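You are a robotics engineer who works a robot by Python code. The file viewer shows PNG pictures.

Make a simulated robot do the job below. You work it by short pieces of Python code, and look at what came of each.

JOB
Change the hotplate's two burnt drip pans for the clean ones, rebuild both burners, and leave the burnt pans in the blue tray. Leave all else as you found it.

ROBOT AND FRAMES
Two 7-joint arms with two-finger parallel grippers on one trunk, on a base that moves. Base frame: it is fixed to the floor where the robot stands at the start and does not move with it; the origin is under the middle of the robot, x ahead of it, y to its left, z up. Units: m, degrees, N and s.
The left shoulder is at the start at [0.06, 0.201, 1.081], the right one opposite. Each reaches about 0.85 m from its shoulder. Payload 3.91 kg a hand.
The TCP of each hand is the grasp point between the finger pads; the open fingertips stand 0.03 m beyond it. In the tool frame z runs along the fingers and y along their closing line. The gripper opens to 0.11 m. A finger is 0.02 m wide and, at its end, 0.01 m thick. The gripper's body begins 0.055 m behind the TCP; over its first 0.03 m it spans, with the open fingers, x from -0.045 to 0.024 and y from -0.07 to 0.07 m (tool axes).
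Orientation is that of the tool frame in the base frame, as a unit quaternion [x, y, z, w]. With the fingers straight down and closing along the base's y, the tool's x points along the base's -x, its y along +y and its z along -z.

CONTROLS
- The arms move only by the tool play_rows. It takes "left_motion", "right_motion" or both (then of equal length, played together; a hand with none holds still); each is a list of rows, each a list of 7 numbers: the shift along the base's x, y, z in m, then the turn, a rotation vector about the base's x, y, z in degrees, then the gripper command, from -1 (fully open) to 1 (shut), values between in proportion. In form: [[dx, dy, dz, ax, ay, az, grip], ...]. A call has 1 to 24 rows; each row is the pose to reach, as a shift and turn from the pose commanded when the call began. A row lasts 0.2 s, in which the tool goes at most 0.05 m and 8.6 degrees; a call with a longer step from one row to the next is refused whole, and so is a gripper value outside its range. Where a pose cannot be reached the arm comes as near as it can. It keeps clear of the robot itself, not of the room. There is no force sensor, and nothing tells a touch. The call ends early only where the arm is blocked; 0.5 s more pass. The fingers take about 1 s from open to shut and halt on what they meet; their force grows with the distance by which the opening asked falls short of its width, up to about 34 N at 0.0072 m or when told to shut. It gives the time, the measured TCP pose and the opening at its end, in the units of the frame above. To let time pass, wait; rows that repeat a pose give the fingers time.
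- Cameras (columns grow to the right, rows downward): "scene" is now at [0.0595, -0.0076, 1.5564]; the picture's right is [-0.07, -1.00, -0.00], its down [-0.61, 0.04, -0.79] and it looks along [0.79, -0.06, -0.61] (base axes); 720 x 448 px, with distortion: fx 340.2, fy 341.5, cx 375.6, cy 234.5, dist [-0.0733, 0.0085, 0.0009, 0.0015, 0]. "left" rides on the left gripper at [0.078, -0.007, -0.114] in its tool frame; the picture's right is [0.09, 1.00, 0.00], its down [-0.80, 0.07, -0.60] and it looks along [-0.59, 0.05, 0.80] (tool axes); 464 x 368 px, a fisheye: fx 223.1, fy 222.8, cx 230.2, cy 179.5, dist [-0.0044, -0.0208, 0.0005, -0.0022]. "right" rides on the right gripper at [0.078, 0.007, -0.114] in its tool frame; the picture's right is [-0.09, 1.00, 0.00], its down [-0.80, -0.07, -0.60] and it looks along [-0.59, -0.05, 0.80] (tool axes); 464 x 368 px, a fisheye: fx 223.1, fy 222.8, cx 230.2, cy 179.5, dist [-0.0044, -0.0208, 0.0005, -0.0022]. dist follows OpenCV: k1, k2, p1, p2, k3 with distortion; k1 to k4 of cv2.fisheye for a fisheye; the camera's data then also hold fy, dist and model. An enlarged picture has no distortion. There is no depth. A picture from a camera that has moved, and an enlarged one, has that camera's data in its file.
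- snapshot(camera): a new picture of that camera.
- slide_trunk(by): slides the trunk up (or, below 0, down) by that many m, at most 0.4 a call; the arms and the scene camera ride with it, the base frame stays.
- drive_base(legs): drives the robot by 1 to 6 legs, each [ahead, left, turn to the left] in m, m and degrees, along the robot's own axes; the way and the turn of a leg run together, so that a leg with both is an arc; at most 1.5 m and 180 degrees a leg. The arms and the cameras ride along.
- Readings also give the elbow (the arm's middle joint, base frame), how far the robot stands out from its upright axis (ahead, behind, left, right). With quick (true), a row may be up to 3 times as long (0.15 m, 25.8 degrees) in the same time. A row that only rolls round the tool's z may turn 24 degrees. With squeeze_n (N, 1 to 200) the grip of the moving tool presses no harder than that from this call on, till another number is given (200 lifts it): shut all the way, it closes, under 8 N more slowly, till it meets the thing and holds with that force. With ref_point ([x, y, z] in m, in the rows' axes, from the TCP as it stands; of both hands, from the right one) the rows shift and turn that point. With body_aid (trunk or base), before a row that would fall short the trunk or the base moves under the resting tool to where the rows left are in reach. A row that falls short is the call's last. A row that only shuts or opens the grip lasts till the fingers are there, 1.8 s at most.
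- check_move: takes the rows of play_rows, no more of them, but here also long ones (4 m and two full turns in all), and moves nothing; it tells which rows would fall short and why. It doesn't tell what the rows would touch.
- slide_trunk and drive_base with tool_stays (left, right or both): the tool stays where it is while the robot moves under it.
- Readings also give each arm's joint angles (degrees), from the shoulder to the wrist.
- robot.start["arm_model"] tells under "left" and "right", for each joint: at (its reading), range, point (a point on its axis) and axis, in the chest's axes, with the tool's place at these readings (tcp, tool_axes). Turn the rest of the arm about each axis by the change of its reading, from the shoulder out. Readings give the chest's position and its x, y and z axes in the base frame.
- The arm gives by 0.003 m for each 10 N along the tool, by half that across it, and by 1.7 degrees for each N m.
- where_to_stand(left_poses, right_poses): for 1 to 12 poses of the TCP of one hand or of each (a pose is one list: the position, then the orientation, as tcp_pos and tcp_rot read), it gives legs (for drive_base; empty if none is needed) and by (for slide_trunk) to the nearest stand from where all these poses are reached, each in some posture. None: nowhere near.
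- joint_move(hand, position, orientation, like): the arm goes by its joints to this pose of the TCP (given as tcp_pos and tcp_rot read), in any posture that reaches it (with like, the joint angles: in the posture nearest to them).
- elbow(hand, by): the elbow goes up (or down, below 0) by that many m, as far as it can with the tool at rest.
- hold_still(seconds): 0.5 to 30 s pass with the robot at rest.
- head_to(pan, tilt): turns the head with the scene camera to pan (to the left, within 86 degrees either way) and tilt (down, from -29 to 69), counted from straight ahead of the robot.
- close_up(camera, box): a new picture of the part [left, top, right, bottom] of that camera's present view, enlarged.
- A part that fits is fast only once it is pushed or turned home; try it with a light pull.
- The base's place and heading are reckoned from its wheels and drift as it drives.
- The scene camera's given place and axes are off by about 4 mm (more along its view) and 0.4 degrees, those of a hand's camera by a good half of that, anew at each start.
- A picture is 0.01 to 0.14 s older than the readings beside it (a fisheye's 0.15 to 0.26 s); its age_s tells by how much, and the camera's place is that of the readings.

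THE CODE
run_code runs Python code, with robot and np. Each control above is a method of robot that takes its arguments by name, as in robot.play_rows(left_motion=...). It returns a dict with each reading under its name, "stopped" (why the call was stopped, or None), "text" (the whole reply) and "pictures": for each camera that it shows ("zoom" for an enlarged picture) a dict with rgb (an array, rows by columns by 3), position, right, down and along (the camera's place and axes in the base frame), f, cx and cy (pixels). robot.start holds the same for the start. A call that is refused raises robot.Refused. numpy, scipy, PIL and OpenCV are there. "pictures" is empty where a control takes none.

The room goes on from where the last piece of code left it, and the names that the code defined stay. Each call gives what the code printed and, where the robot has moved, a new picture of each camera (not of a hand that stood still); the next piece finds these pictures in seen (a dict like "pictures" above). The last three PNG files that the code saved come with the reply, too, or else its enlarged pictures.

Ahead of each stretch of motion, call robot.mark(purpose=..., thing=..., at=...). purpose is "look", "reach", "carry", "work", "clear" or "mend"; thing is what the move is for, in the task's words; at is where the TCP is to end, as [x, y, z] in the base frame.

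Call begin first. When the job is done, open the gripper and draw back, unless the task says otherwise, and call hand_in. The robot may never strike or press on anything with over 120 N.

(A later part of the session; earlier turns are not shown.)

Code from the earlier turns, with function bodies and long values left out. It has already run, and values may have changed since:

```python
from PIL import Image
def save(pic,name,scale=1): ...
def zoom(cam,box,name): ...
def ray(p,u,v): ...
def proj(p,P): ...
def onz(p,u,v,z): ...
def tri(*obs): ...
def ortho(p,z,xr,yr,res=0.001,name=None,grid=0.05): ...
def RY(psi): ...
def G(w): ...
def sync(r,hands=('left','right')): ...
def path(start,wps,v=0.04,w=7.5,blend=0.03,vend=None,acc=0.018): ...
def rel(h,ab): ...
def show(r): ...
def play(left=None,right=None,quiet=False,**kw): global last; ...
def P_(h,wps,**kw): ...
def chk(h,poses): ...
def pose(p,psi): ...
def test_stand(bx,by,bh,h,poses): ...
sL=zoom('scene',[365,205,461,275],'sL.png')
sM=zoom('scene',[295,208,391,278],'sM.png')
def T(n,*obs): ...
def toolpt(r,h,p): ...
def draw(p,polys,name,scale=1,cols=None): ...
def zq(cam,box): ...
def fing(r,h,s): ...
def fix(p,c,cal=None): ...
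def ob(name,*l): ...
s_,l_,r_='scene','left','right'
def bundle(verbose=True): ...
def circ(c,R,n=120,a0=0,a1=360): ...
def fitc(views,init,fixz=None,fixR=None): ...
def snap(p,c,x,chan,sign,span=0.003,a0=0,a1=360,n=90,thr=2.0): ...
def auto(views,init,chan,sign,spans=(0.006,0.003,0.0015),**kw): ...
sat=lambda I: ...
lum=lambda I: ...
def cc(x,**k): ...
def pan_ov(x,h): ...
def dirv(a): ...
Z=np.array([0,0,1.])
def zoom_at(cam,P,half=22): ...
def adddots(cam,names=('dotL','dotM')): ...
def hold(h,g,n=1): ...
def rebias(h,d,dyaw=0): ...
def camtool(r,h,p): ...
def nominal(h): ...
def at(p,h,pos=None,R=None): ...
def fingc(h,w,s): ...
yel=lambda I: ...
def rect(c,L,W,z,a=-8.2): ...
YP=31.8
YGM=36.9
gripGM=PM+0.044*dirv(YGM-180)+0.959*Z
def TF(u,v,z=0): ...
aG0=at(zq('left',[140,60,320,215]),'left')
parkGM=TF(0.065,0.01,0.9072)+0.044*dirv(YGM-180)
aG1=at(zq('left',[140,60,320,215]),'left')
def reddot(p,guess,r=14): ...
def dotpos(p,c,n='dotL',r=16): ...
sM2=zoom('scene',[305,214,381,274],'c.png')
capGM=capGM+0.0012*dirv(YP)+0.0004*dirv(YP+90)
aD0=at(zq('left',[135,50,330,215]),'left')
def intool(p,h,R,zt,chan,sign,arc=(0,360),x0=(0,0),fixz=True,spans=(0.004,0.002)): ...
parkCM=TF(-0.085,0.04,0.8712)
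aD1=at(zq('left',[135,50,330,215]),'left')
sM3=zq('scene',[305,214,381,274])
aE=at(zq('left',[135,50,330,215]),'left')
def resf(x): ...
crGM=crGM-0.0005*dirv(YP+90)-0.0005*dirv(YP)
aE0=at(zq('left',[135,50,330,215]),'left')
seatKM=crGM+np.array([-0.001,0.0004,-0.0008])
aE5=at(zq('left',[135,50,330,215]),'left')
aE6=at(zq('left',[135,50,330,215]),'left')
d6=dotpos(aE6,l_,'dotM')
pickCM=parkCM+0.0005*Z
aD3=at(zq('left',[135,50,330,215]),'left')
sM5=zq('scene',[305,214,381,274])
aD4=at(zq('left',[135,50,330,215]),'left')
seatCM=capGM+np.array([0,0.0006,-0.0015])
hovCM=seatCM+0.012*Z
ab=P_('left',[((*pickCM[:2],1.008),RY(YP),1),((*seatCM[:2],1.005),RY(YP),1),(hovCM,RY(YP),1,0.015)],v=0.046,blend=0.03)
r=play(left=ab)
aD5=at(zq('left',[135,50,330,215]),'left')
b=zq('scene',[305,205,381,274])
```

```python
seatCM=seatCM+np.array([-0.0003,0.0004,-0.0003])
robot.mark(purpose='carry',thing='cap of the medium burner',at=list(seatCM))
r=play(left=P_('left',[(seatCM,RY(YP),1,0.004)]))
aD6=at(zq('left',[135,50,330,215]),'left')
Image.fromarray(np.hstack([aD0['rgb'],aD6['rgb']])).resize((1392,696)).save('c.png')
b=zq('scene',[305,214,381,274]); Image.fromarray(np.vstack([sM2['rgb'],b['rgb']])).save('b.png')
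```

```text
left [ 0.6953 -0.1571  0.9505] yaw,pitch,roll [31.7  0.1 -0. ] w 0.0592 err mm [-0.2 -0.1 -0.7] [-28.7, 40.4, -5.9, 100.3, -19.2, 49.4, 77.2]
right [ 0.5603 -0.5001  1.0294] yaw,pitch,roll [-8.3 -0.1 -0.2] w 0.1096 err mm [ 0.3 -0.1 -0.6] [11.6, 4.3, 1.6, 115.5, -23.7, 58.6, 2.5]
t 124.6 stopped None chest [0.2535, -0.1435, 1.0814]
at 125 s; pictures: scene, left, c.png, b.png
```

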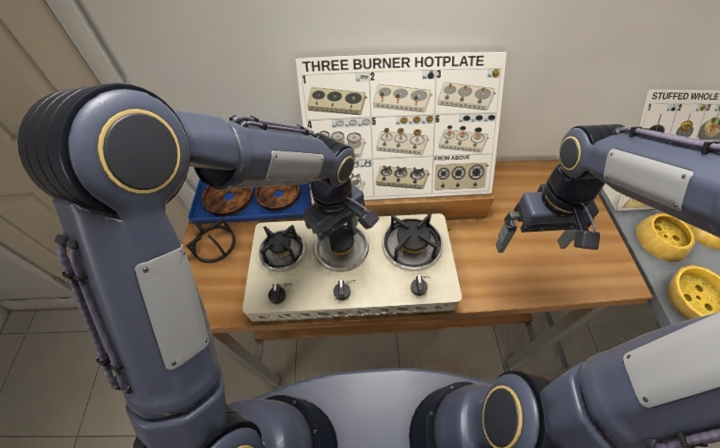

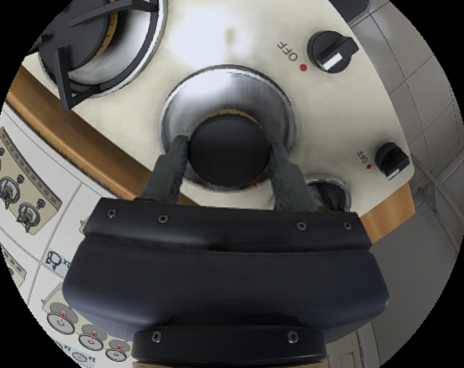

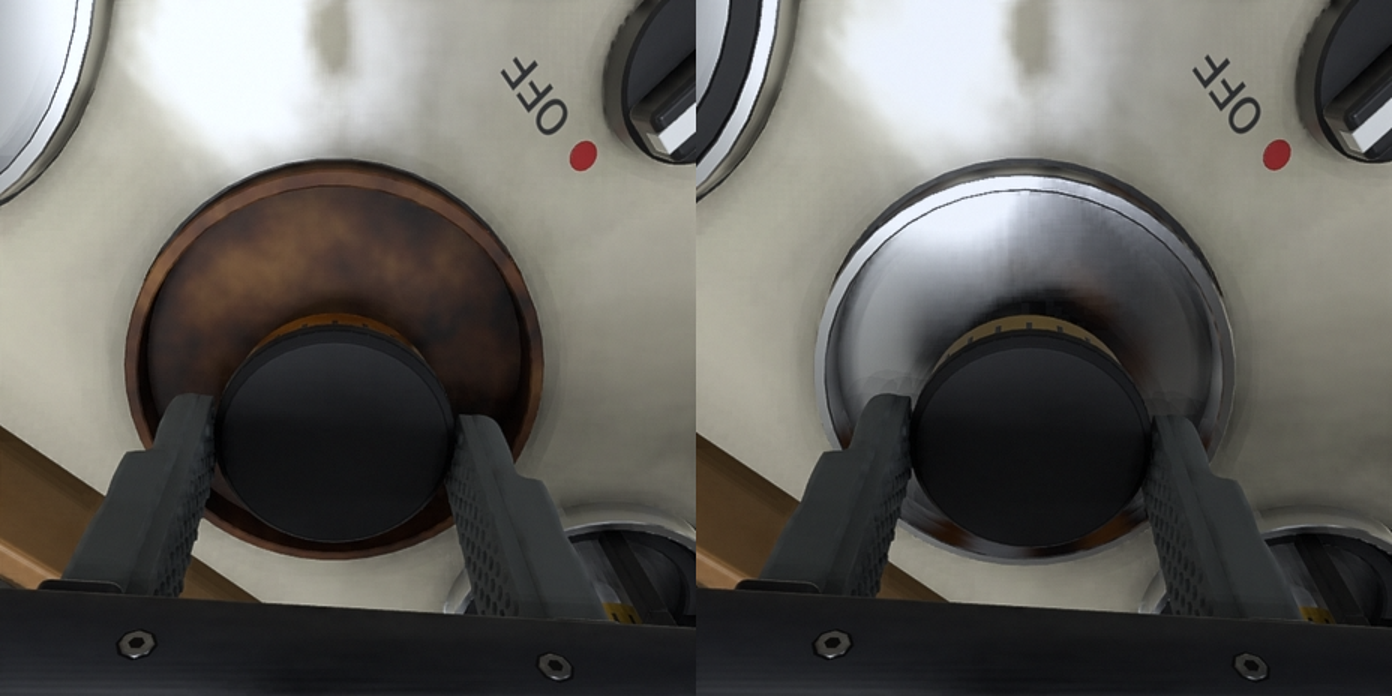

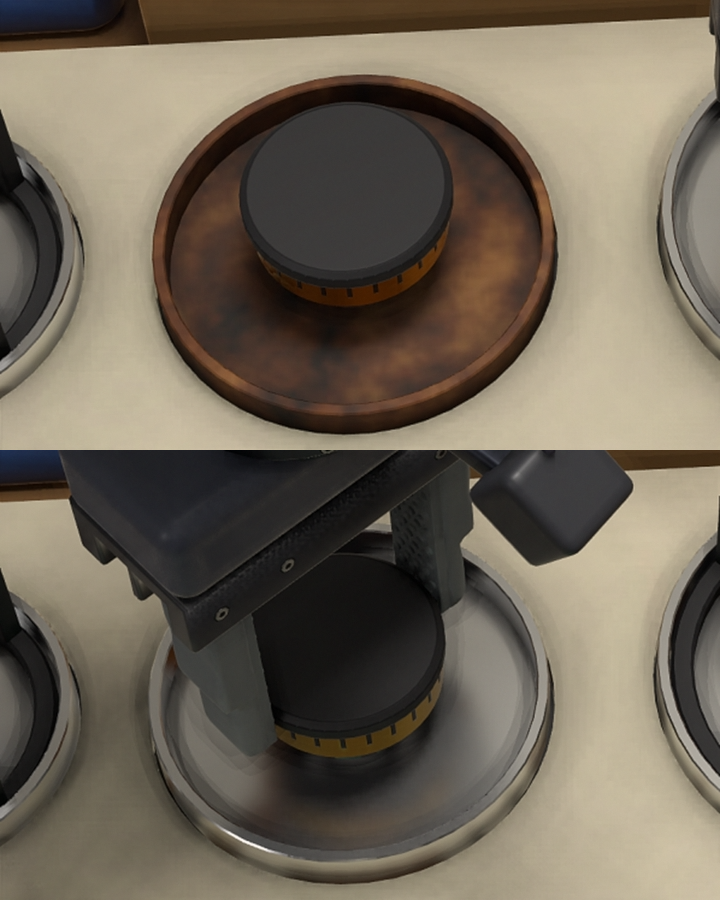

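```python
robot.mark(purpose='clear',thing='cap of the medium burner',at=list(seatCM+0.05*Z))
r=play(left=hold('left',G(0.076)),quiet=True)
ab=P_('left',[((*seatCM[:2],1.003),RY(YP),G(0.076)),((0.715,-0.085,1.003),RY(33),G(0.03)),((*parkGM[:2],1.0),RY(YGM),G(0.03)),(parkGM,RY(YGM),G(0.03),0.025)],v=0.046,blend=0.03)
robot.mark(purpose='reach',thing='grate of the medium burner',at=list(parkGM))
r=play(left=ab)
aG2=at(zq('left',[140,60,320,215]),'left')
Image.fromarray(np.hstack([aG1['rgb'],aG2['rgb']])).resize((1392,696)).save('c.png')
b=zq('scene',[305,214,381,274]); Image.fromarray(np.vstack([sM2['rgb'],b['rgb']])).save('b.png')
```

```text
left [0.7688 0.1174 0.9068] yaw,pitch,roll [37.   0.2  0.2] w 0.0351 err mm [ 0.2 -0.8 -0.4] [4.2, 35.7, -14.2, 96.1, -16.0, 44.7, 40.4]
right [ 0.5585 -0.4996  1.0293] yaw,pitch,roll [-8.3 -0.1 -0.2] w 0.1096 err mm [-1.5  0.4 -0.7] [11.6, 4.3, 1.6, 115.5, -23.7, 58.6, 2.5]
t 128.4 stopped None chest [0.2538, -0.1421, 1.0817]
at 128 s; pictures: scene, left, c.png, b.png
```

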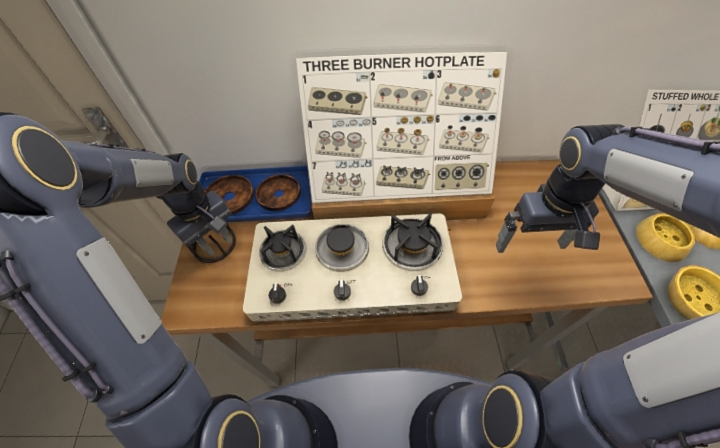

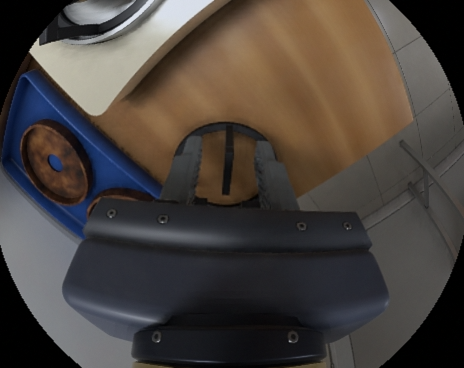

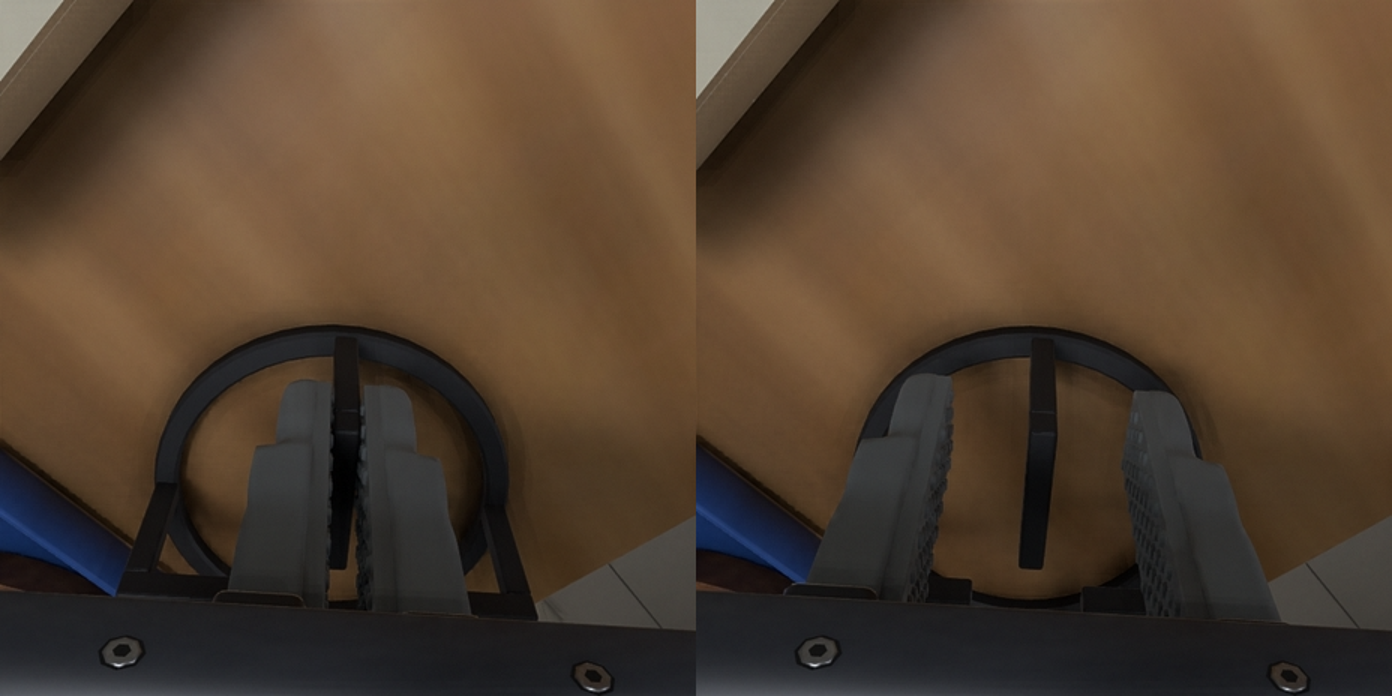

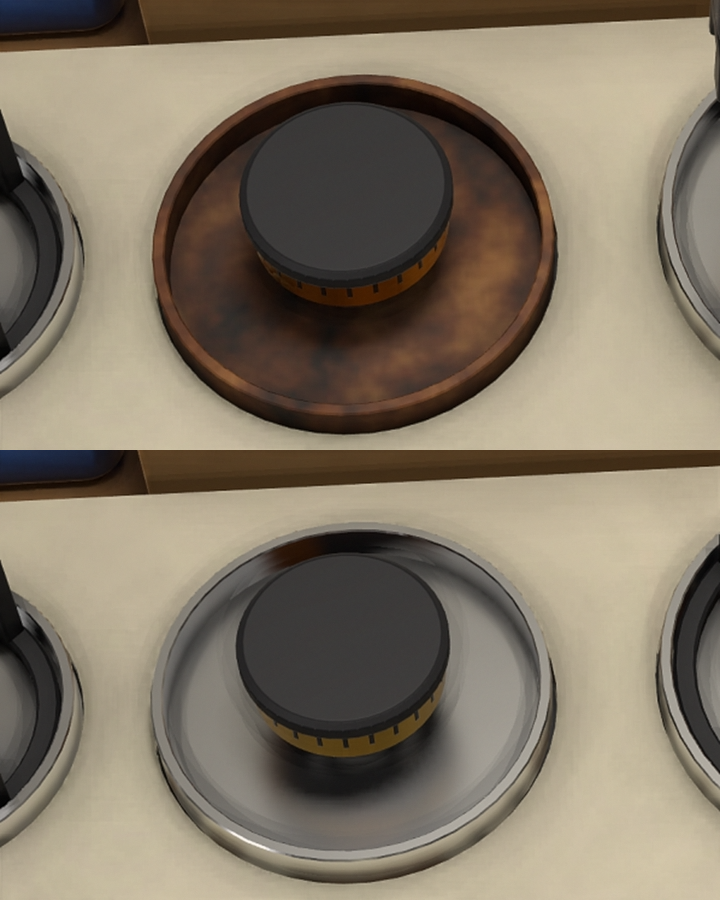

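```python
robot.mark(purpose='reach',thing='grate of the medium burner',at=list(parkGM))
r=play(left=hold('left',1),squeeze_n=200,quiet=True); print(r['left_grip_width']); assert 0.004<r['left_grip_width']<0.008
seatGM=gripGM+np.array([0.0003,0.0005,0]); hovGM=seatGM+0.02*Z
ab=P_('left',[((*parkGM[:2],1.036),RY(YGM),1),((*seatGM[:2],1.034),RY(YGM),1),(hovGM,RY(YGM),1,0.018)],v=0.046,blend=0.025)
robot.mark(purpose='carry',thing='grate of the medium burner',at=list(seatGM))
r=play(left=ab)
aG3=at(zq('left',[140,60,320,215]),'left')
print('dot now',dotpos(aG3,l_,'dotM'),'at pickup',dotpos(aG0,l_,'dotM'))
Image.fromarray(np.hstack([aG1['rgb'],aG3['rgb']])).resize((1392,696)).save('c.png')
b=zq('scene',[305,205,381,274]); save(b,'b.png')
```

```text
0.0057
left [ 0.6605 -0.1848  0.9782] yaw,pitch,roll [37.   0.3  0.1] w 0.0057 err mm [ 0.4  0.1 -0.8] [-34.0, 37.4, -3.6, 101.8, -18.6, 53.1, 88.5]
right [ 0.5603 -0.5004  1.0288] yaw,pitch,roll [-8.3 -0.1 -0.2] w 0.1096 err mm [ 0.3 -0.4 -1.2] [11.6, 4.2, 1.7, 115.4, -23.6, 58.8, 2.4]
t 132.4 stopped None chest [0.2526, -0.1423, 1.0803]
dot now [ 0.6127 -0.1473  0.894 ] at pickup [ 0.6124 -0.1474  0.894 ]
at 132 s; pictures: scene, left, c.png, b.png
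```

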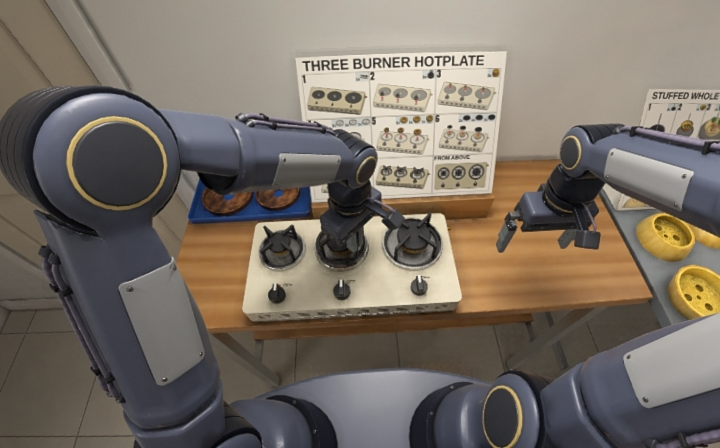

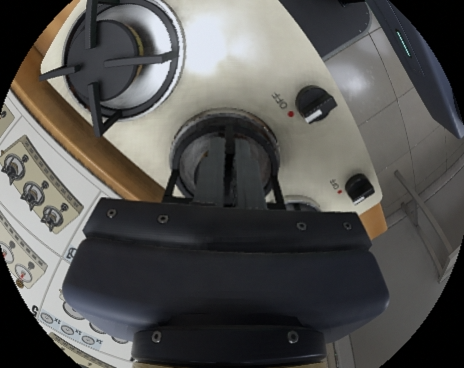

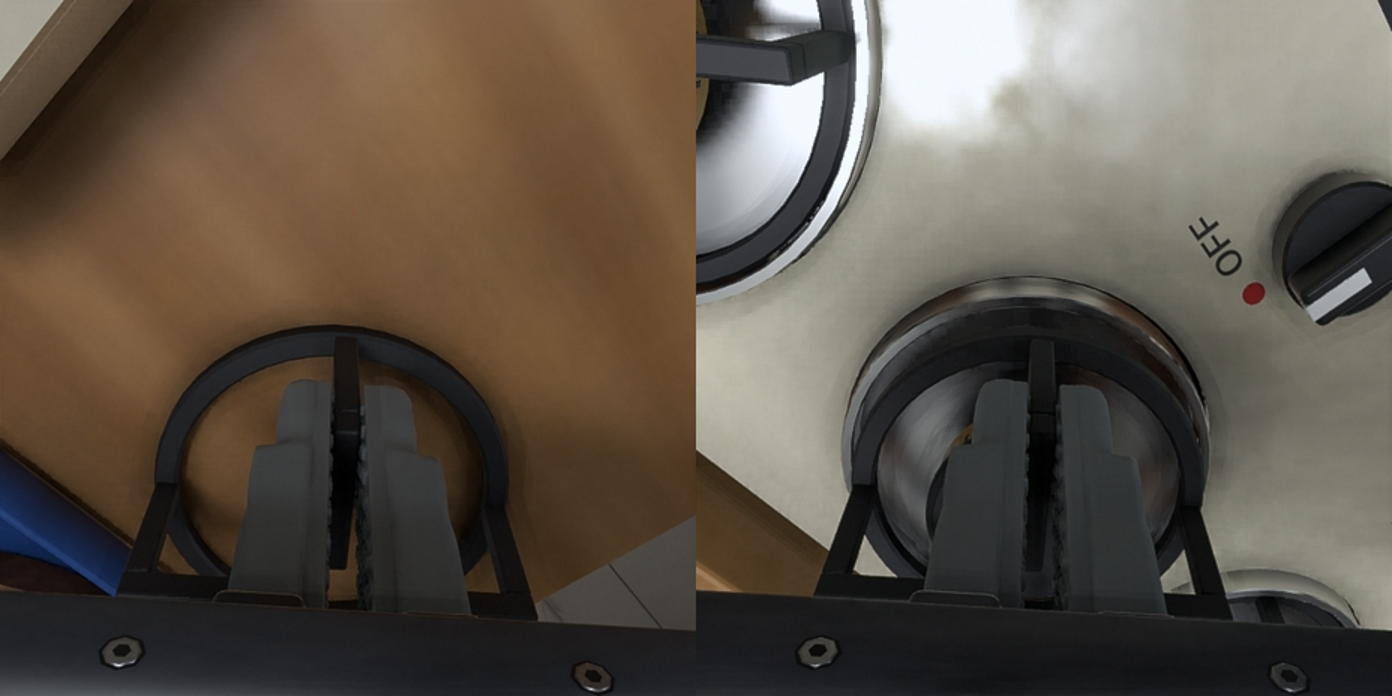

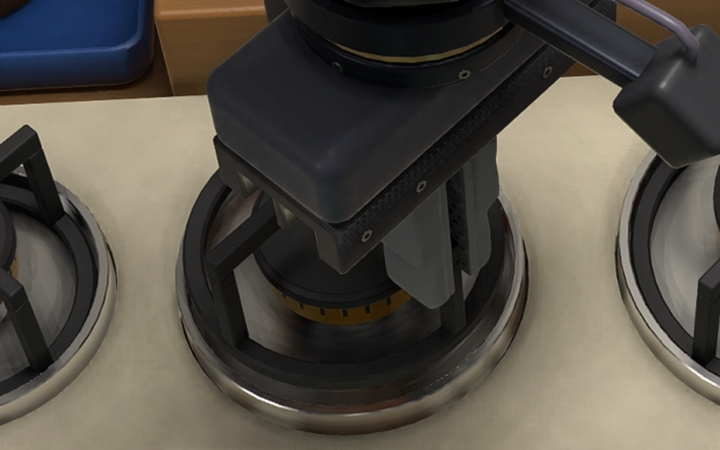

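```python
seatGM=seatGM-0.0008*Z
robot.mark(purpose='carry',thing='grate of the medium burner',at=list(seatGM))
r=play(left=P_('left',[(seatGM,RY(YGM),1,0.006)]))
aG4=at(zq('left',[140,60,320,215]),'left')
Image.fromarray(np.hstack([aG0['rgb'],aG4['rgb']])).resize((1392,696)).save('c.png')
b=zq('scene',[295,208,391,278]); Image.fromarray(np.vstack([sM['rgb'],b['rgb']])).save('b.png')
```

```text
left [ 0.6603 -0.185   0.9591] yaw,pitch,roll [36.9  0.  -0. ] w 0.0057 err mm [ 0.2 -0.1  0.9] [-33.8, 39.3, -4.2, 103.0, -19.3, 49.7, 89.1]
right [ 0.5603 -0.5004  1.0288] yaw,pitch,roll [-8.3 -0.1 -0.2] w 0.1096 err mm [ 0.3 -0.4 -1.2] [11.6, 4.2, 1.7, 115.4, -23.6, 58.8, 2.4]
t 133.4 stopped None chest [0.2525, -0.1423, 1.0803]
at 133 s; pictures: scene, left, c.png, b.png
```

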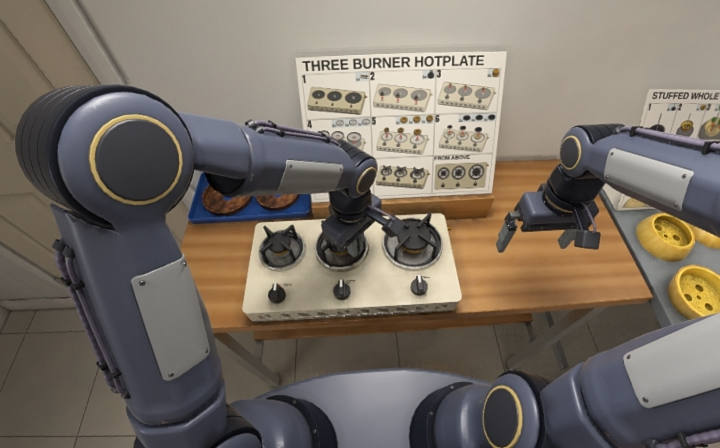

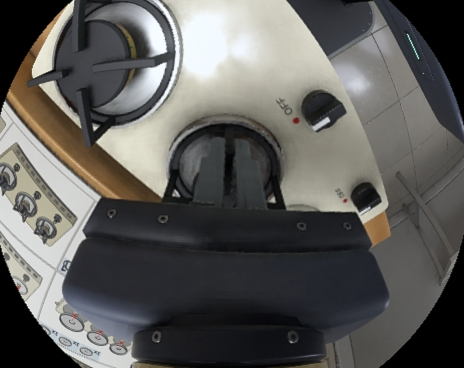

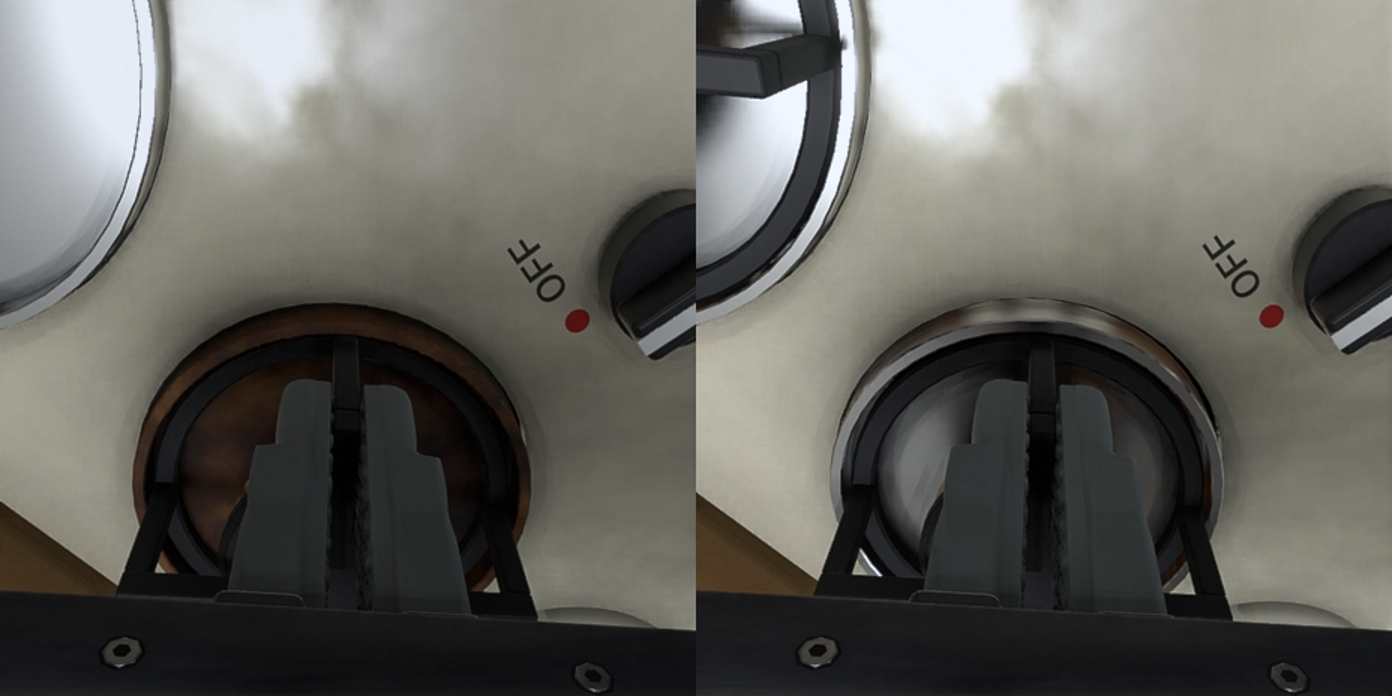

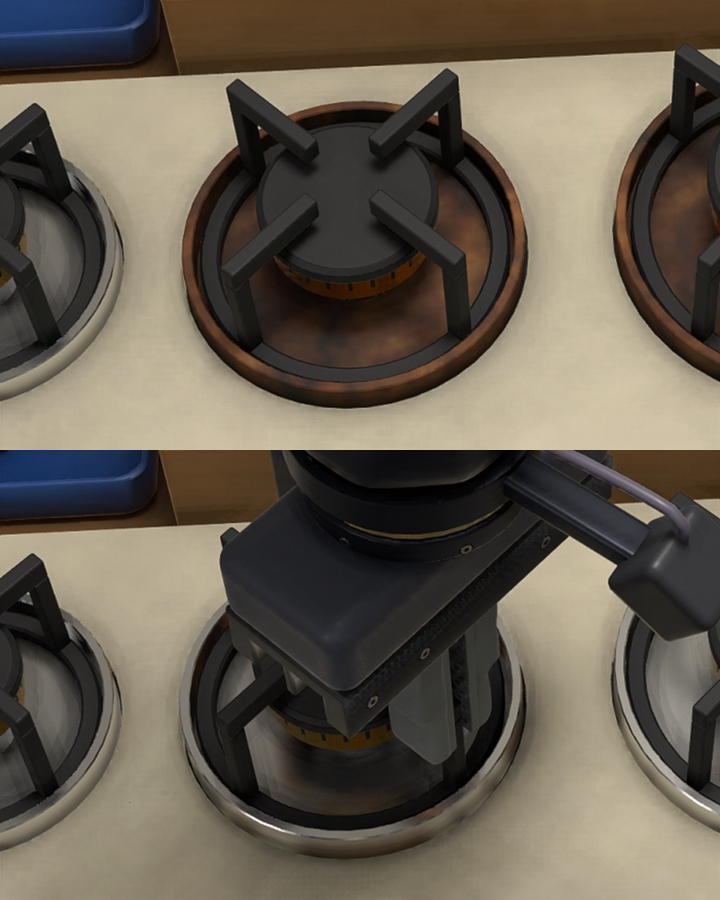

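```python
rest=np.array([0.63,0.15,1.06])
robot.mark(purpose='clear',thing='grate of the medium burner',at=list(rest))
r=play(left=hold('left',G(0.026)),quiet=True)
r=play(left=P_('left',[((*seatGM[:2],1.02),RY(YGM),G(0.026)),((0.645,-0.08,1.045),RY(25),-1),(rest,RY(-8),-1)],v=0.044,blend=0.025))
b=zq('scene',[295,208,391,278]); b2=zq('scene',[365,205,461,275])
Image.fromarray(np.hstack([np.vstack([sM['rgb'],b['rgb']]),np.vstack([sL['rgb'],b2['rgb']])])).save('b.png')
l2=zq('left',[20,105,90,185]); r2=zq('right',[335,110,464,215])
Image.fromarray(np.hstack([l2['rgb'],r2['rgb']])).resize((1392,696)).save('c.png')
save(zq('scene',[175,150,480,335]),'a.png',1.7)
```

```text
left [0.6287 0.1488 1.0611] yaw,pitch,roll [-8.1 -0.   0.1] w 0.1099 err mm [-1.3 -1.2  1.1] [-3.3, -1.5, -16.6, 113.2, -22.2, 64.9, -4.7]
right [ 0.5599 -0.4992  1.0283] yaw,pitch,roll [-8.1 -0.1 -0.2] w 0.1096 err mm [-0.1  0.8 -1.7] [11.6, 4.4, 1.7, 115.3, -23.6, 58.8, 2.5]
t 137.0 stopped None chest [0.2524, -0.1421, 1.0794]
at 137 s; pictures: scene, left, b.png, c.png, a.png
```

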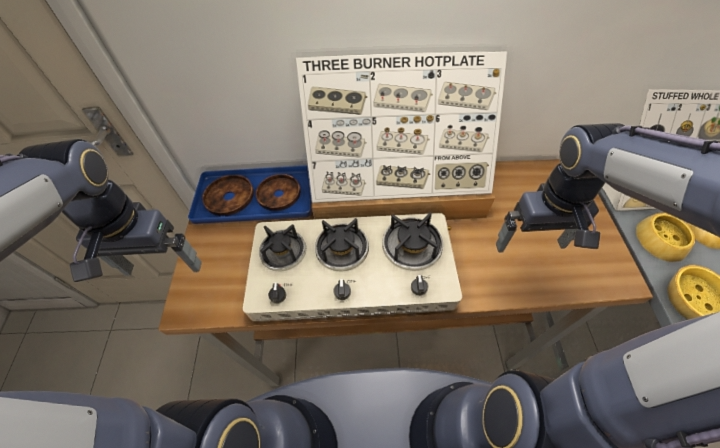

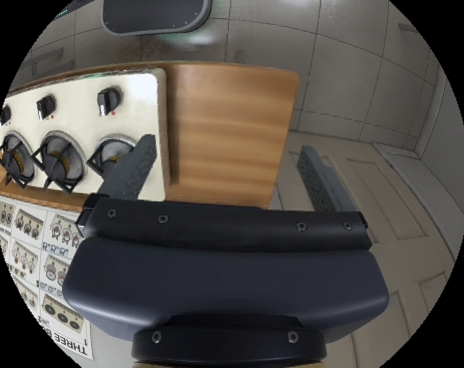

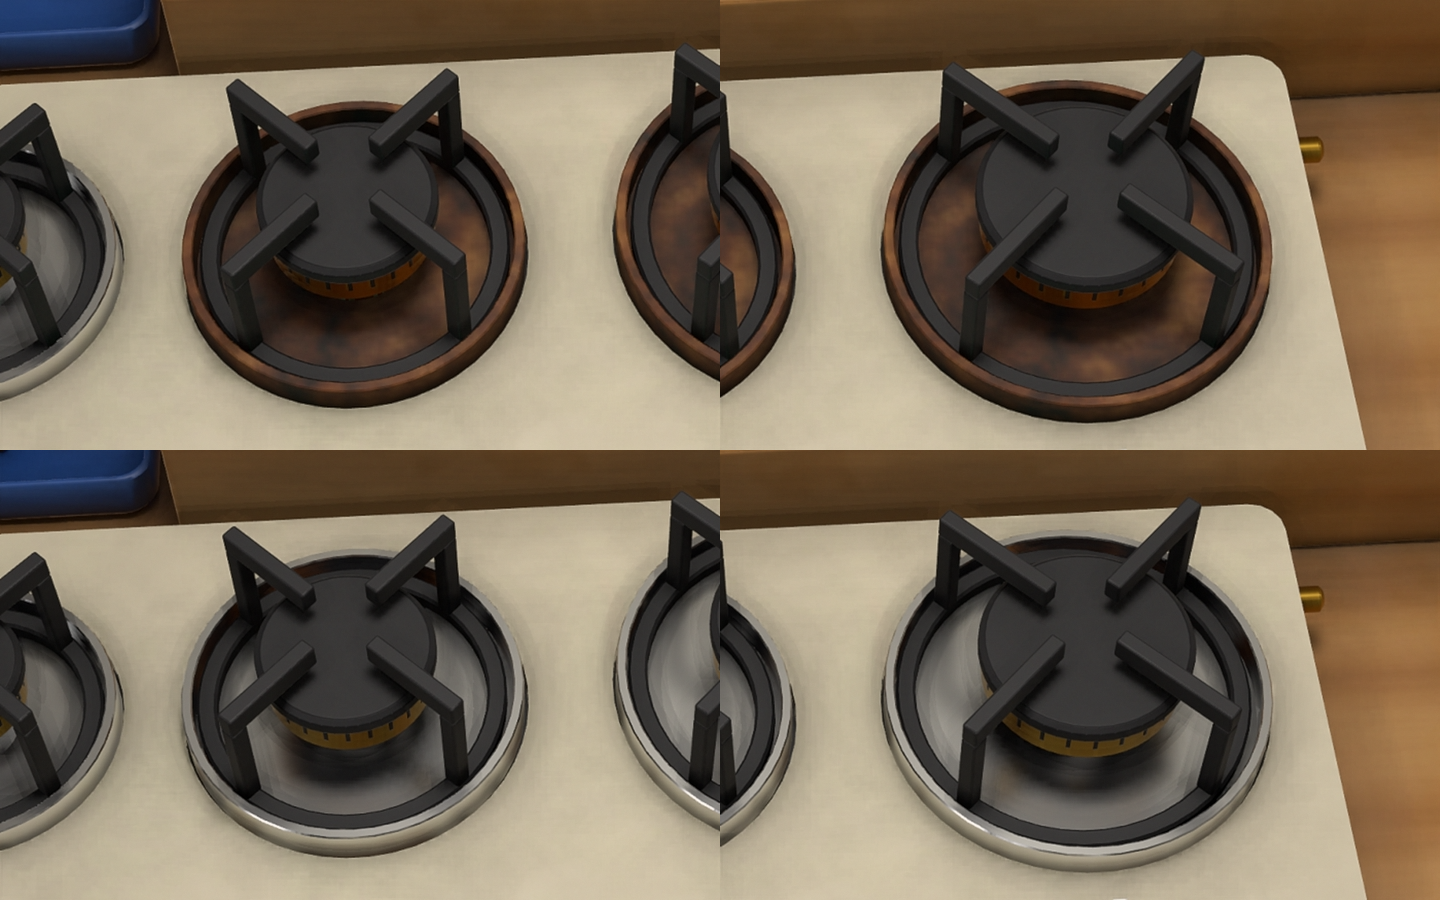

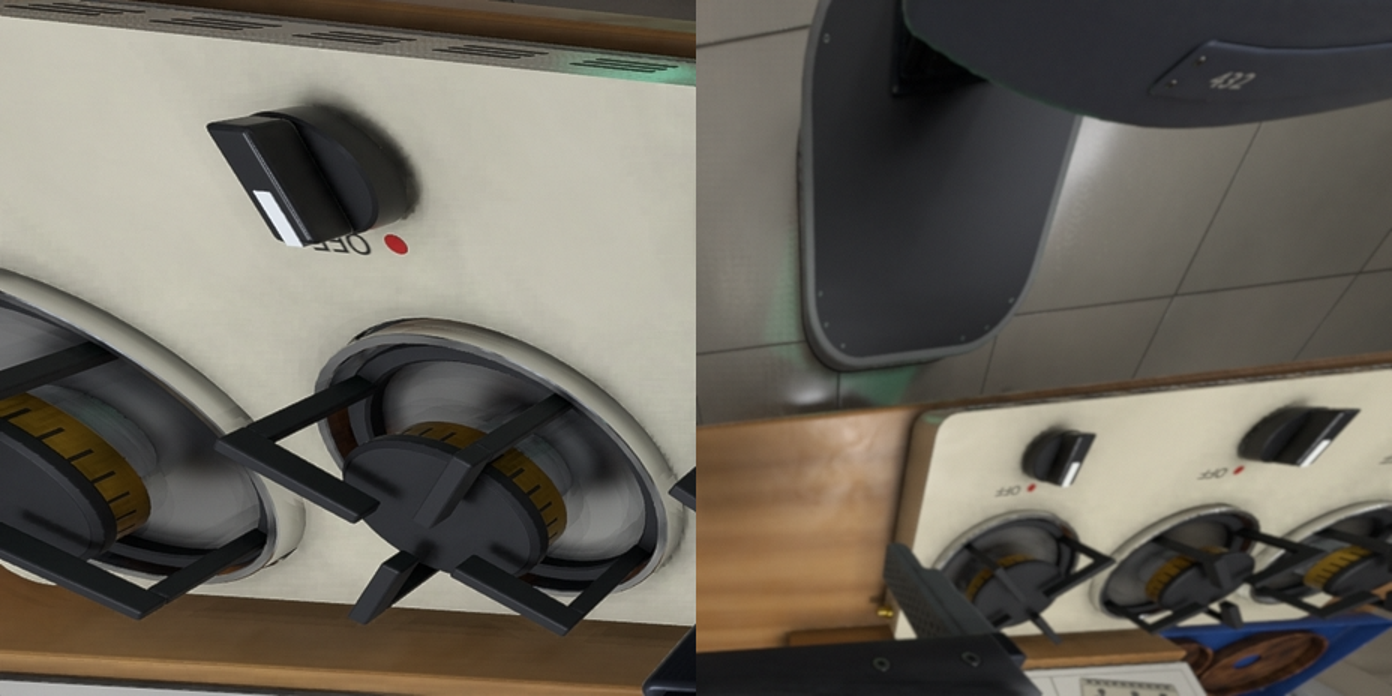

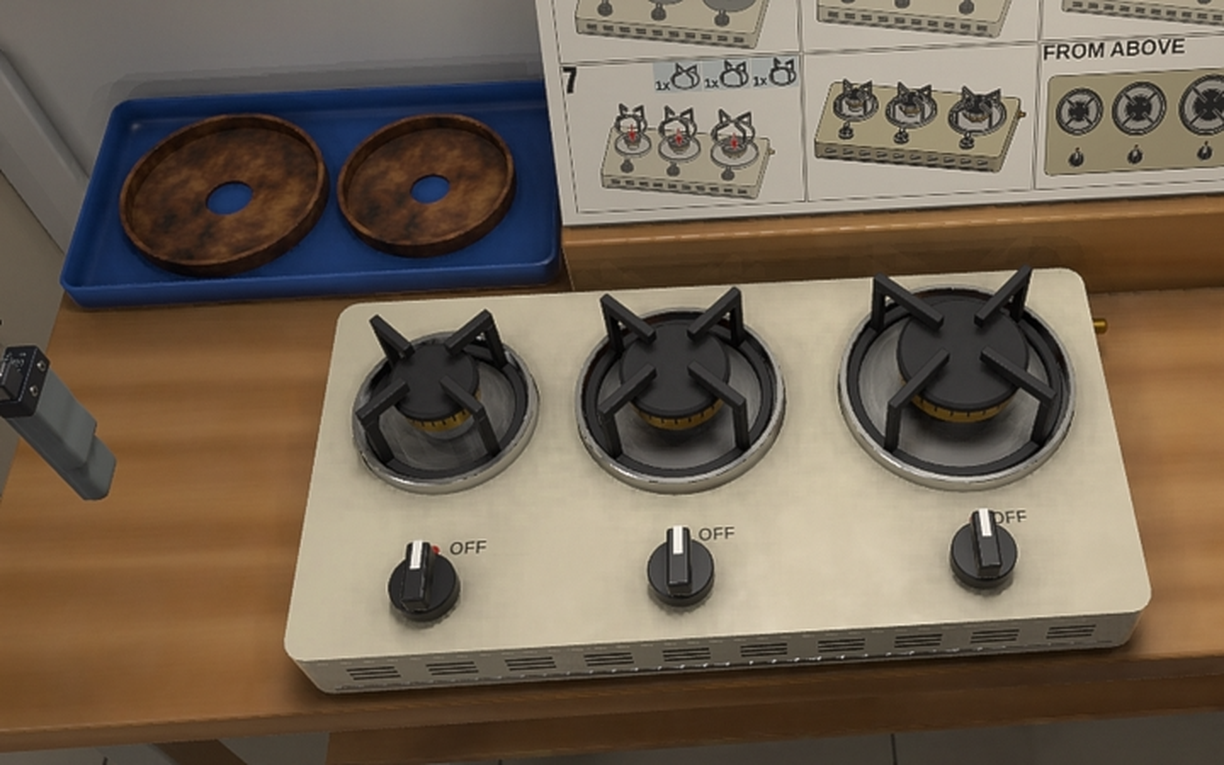

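Request:
hand_in()

```text
Handed in.
```

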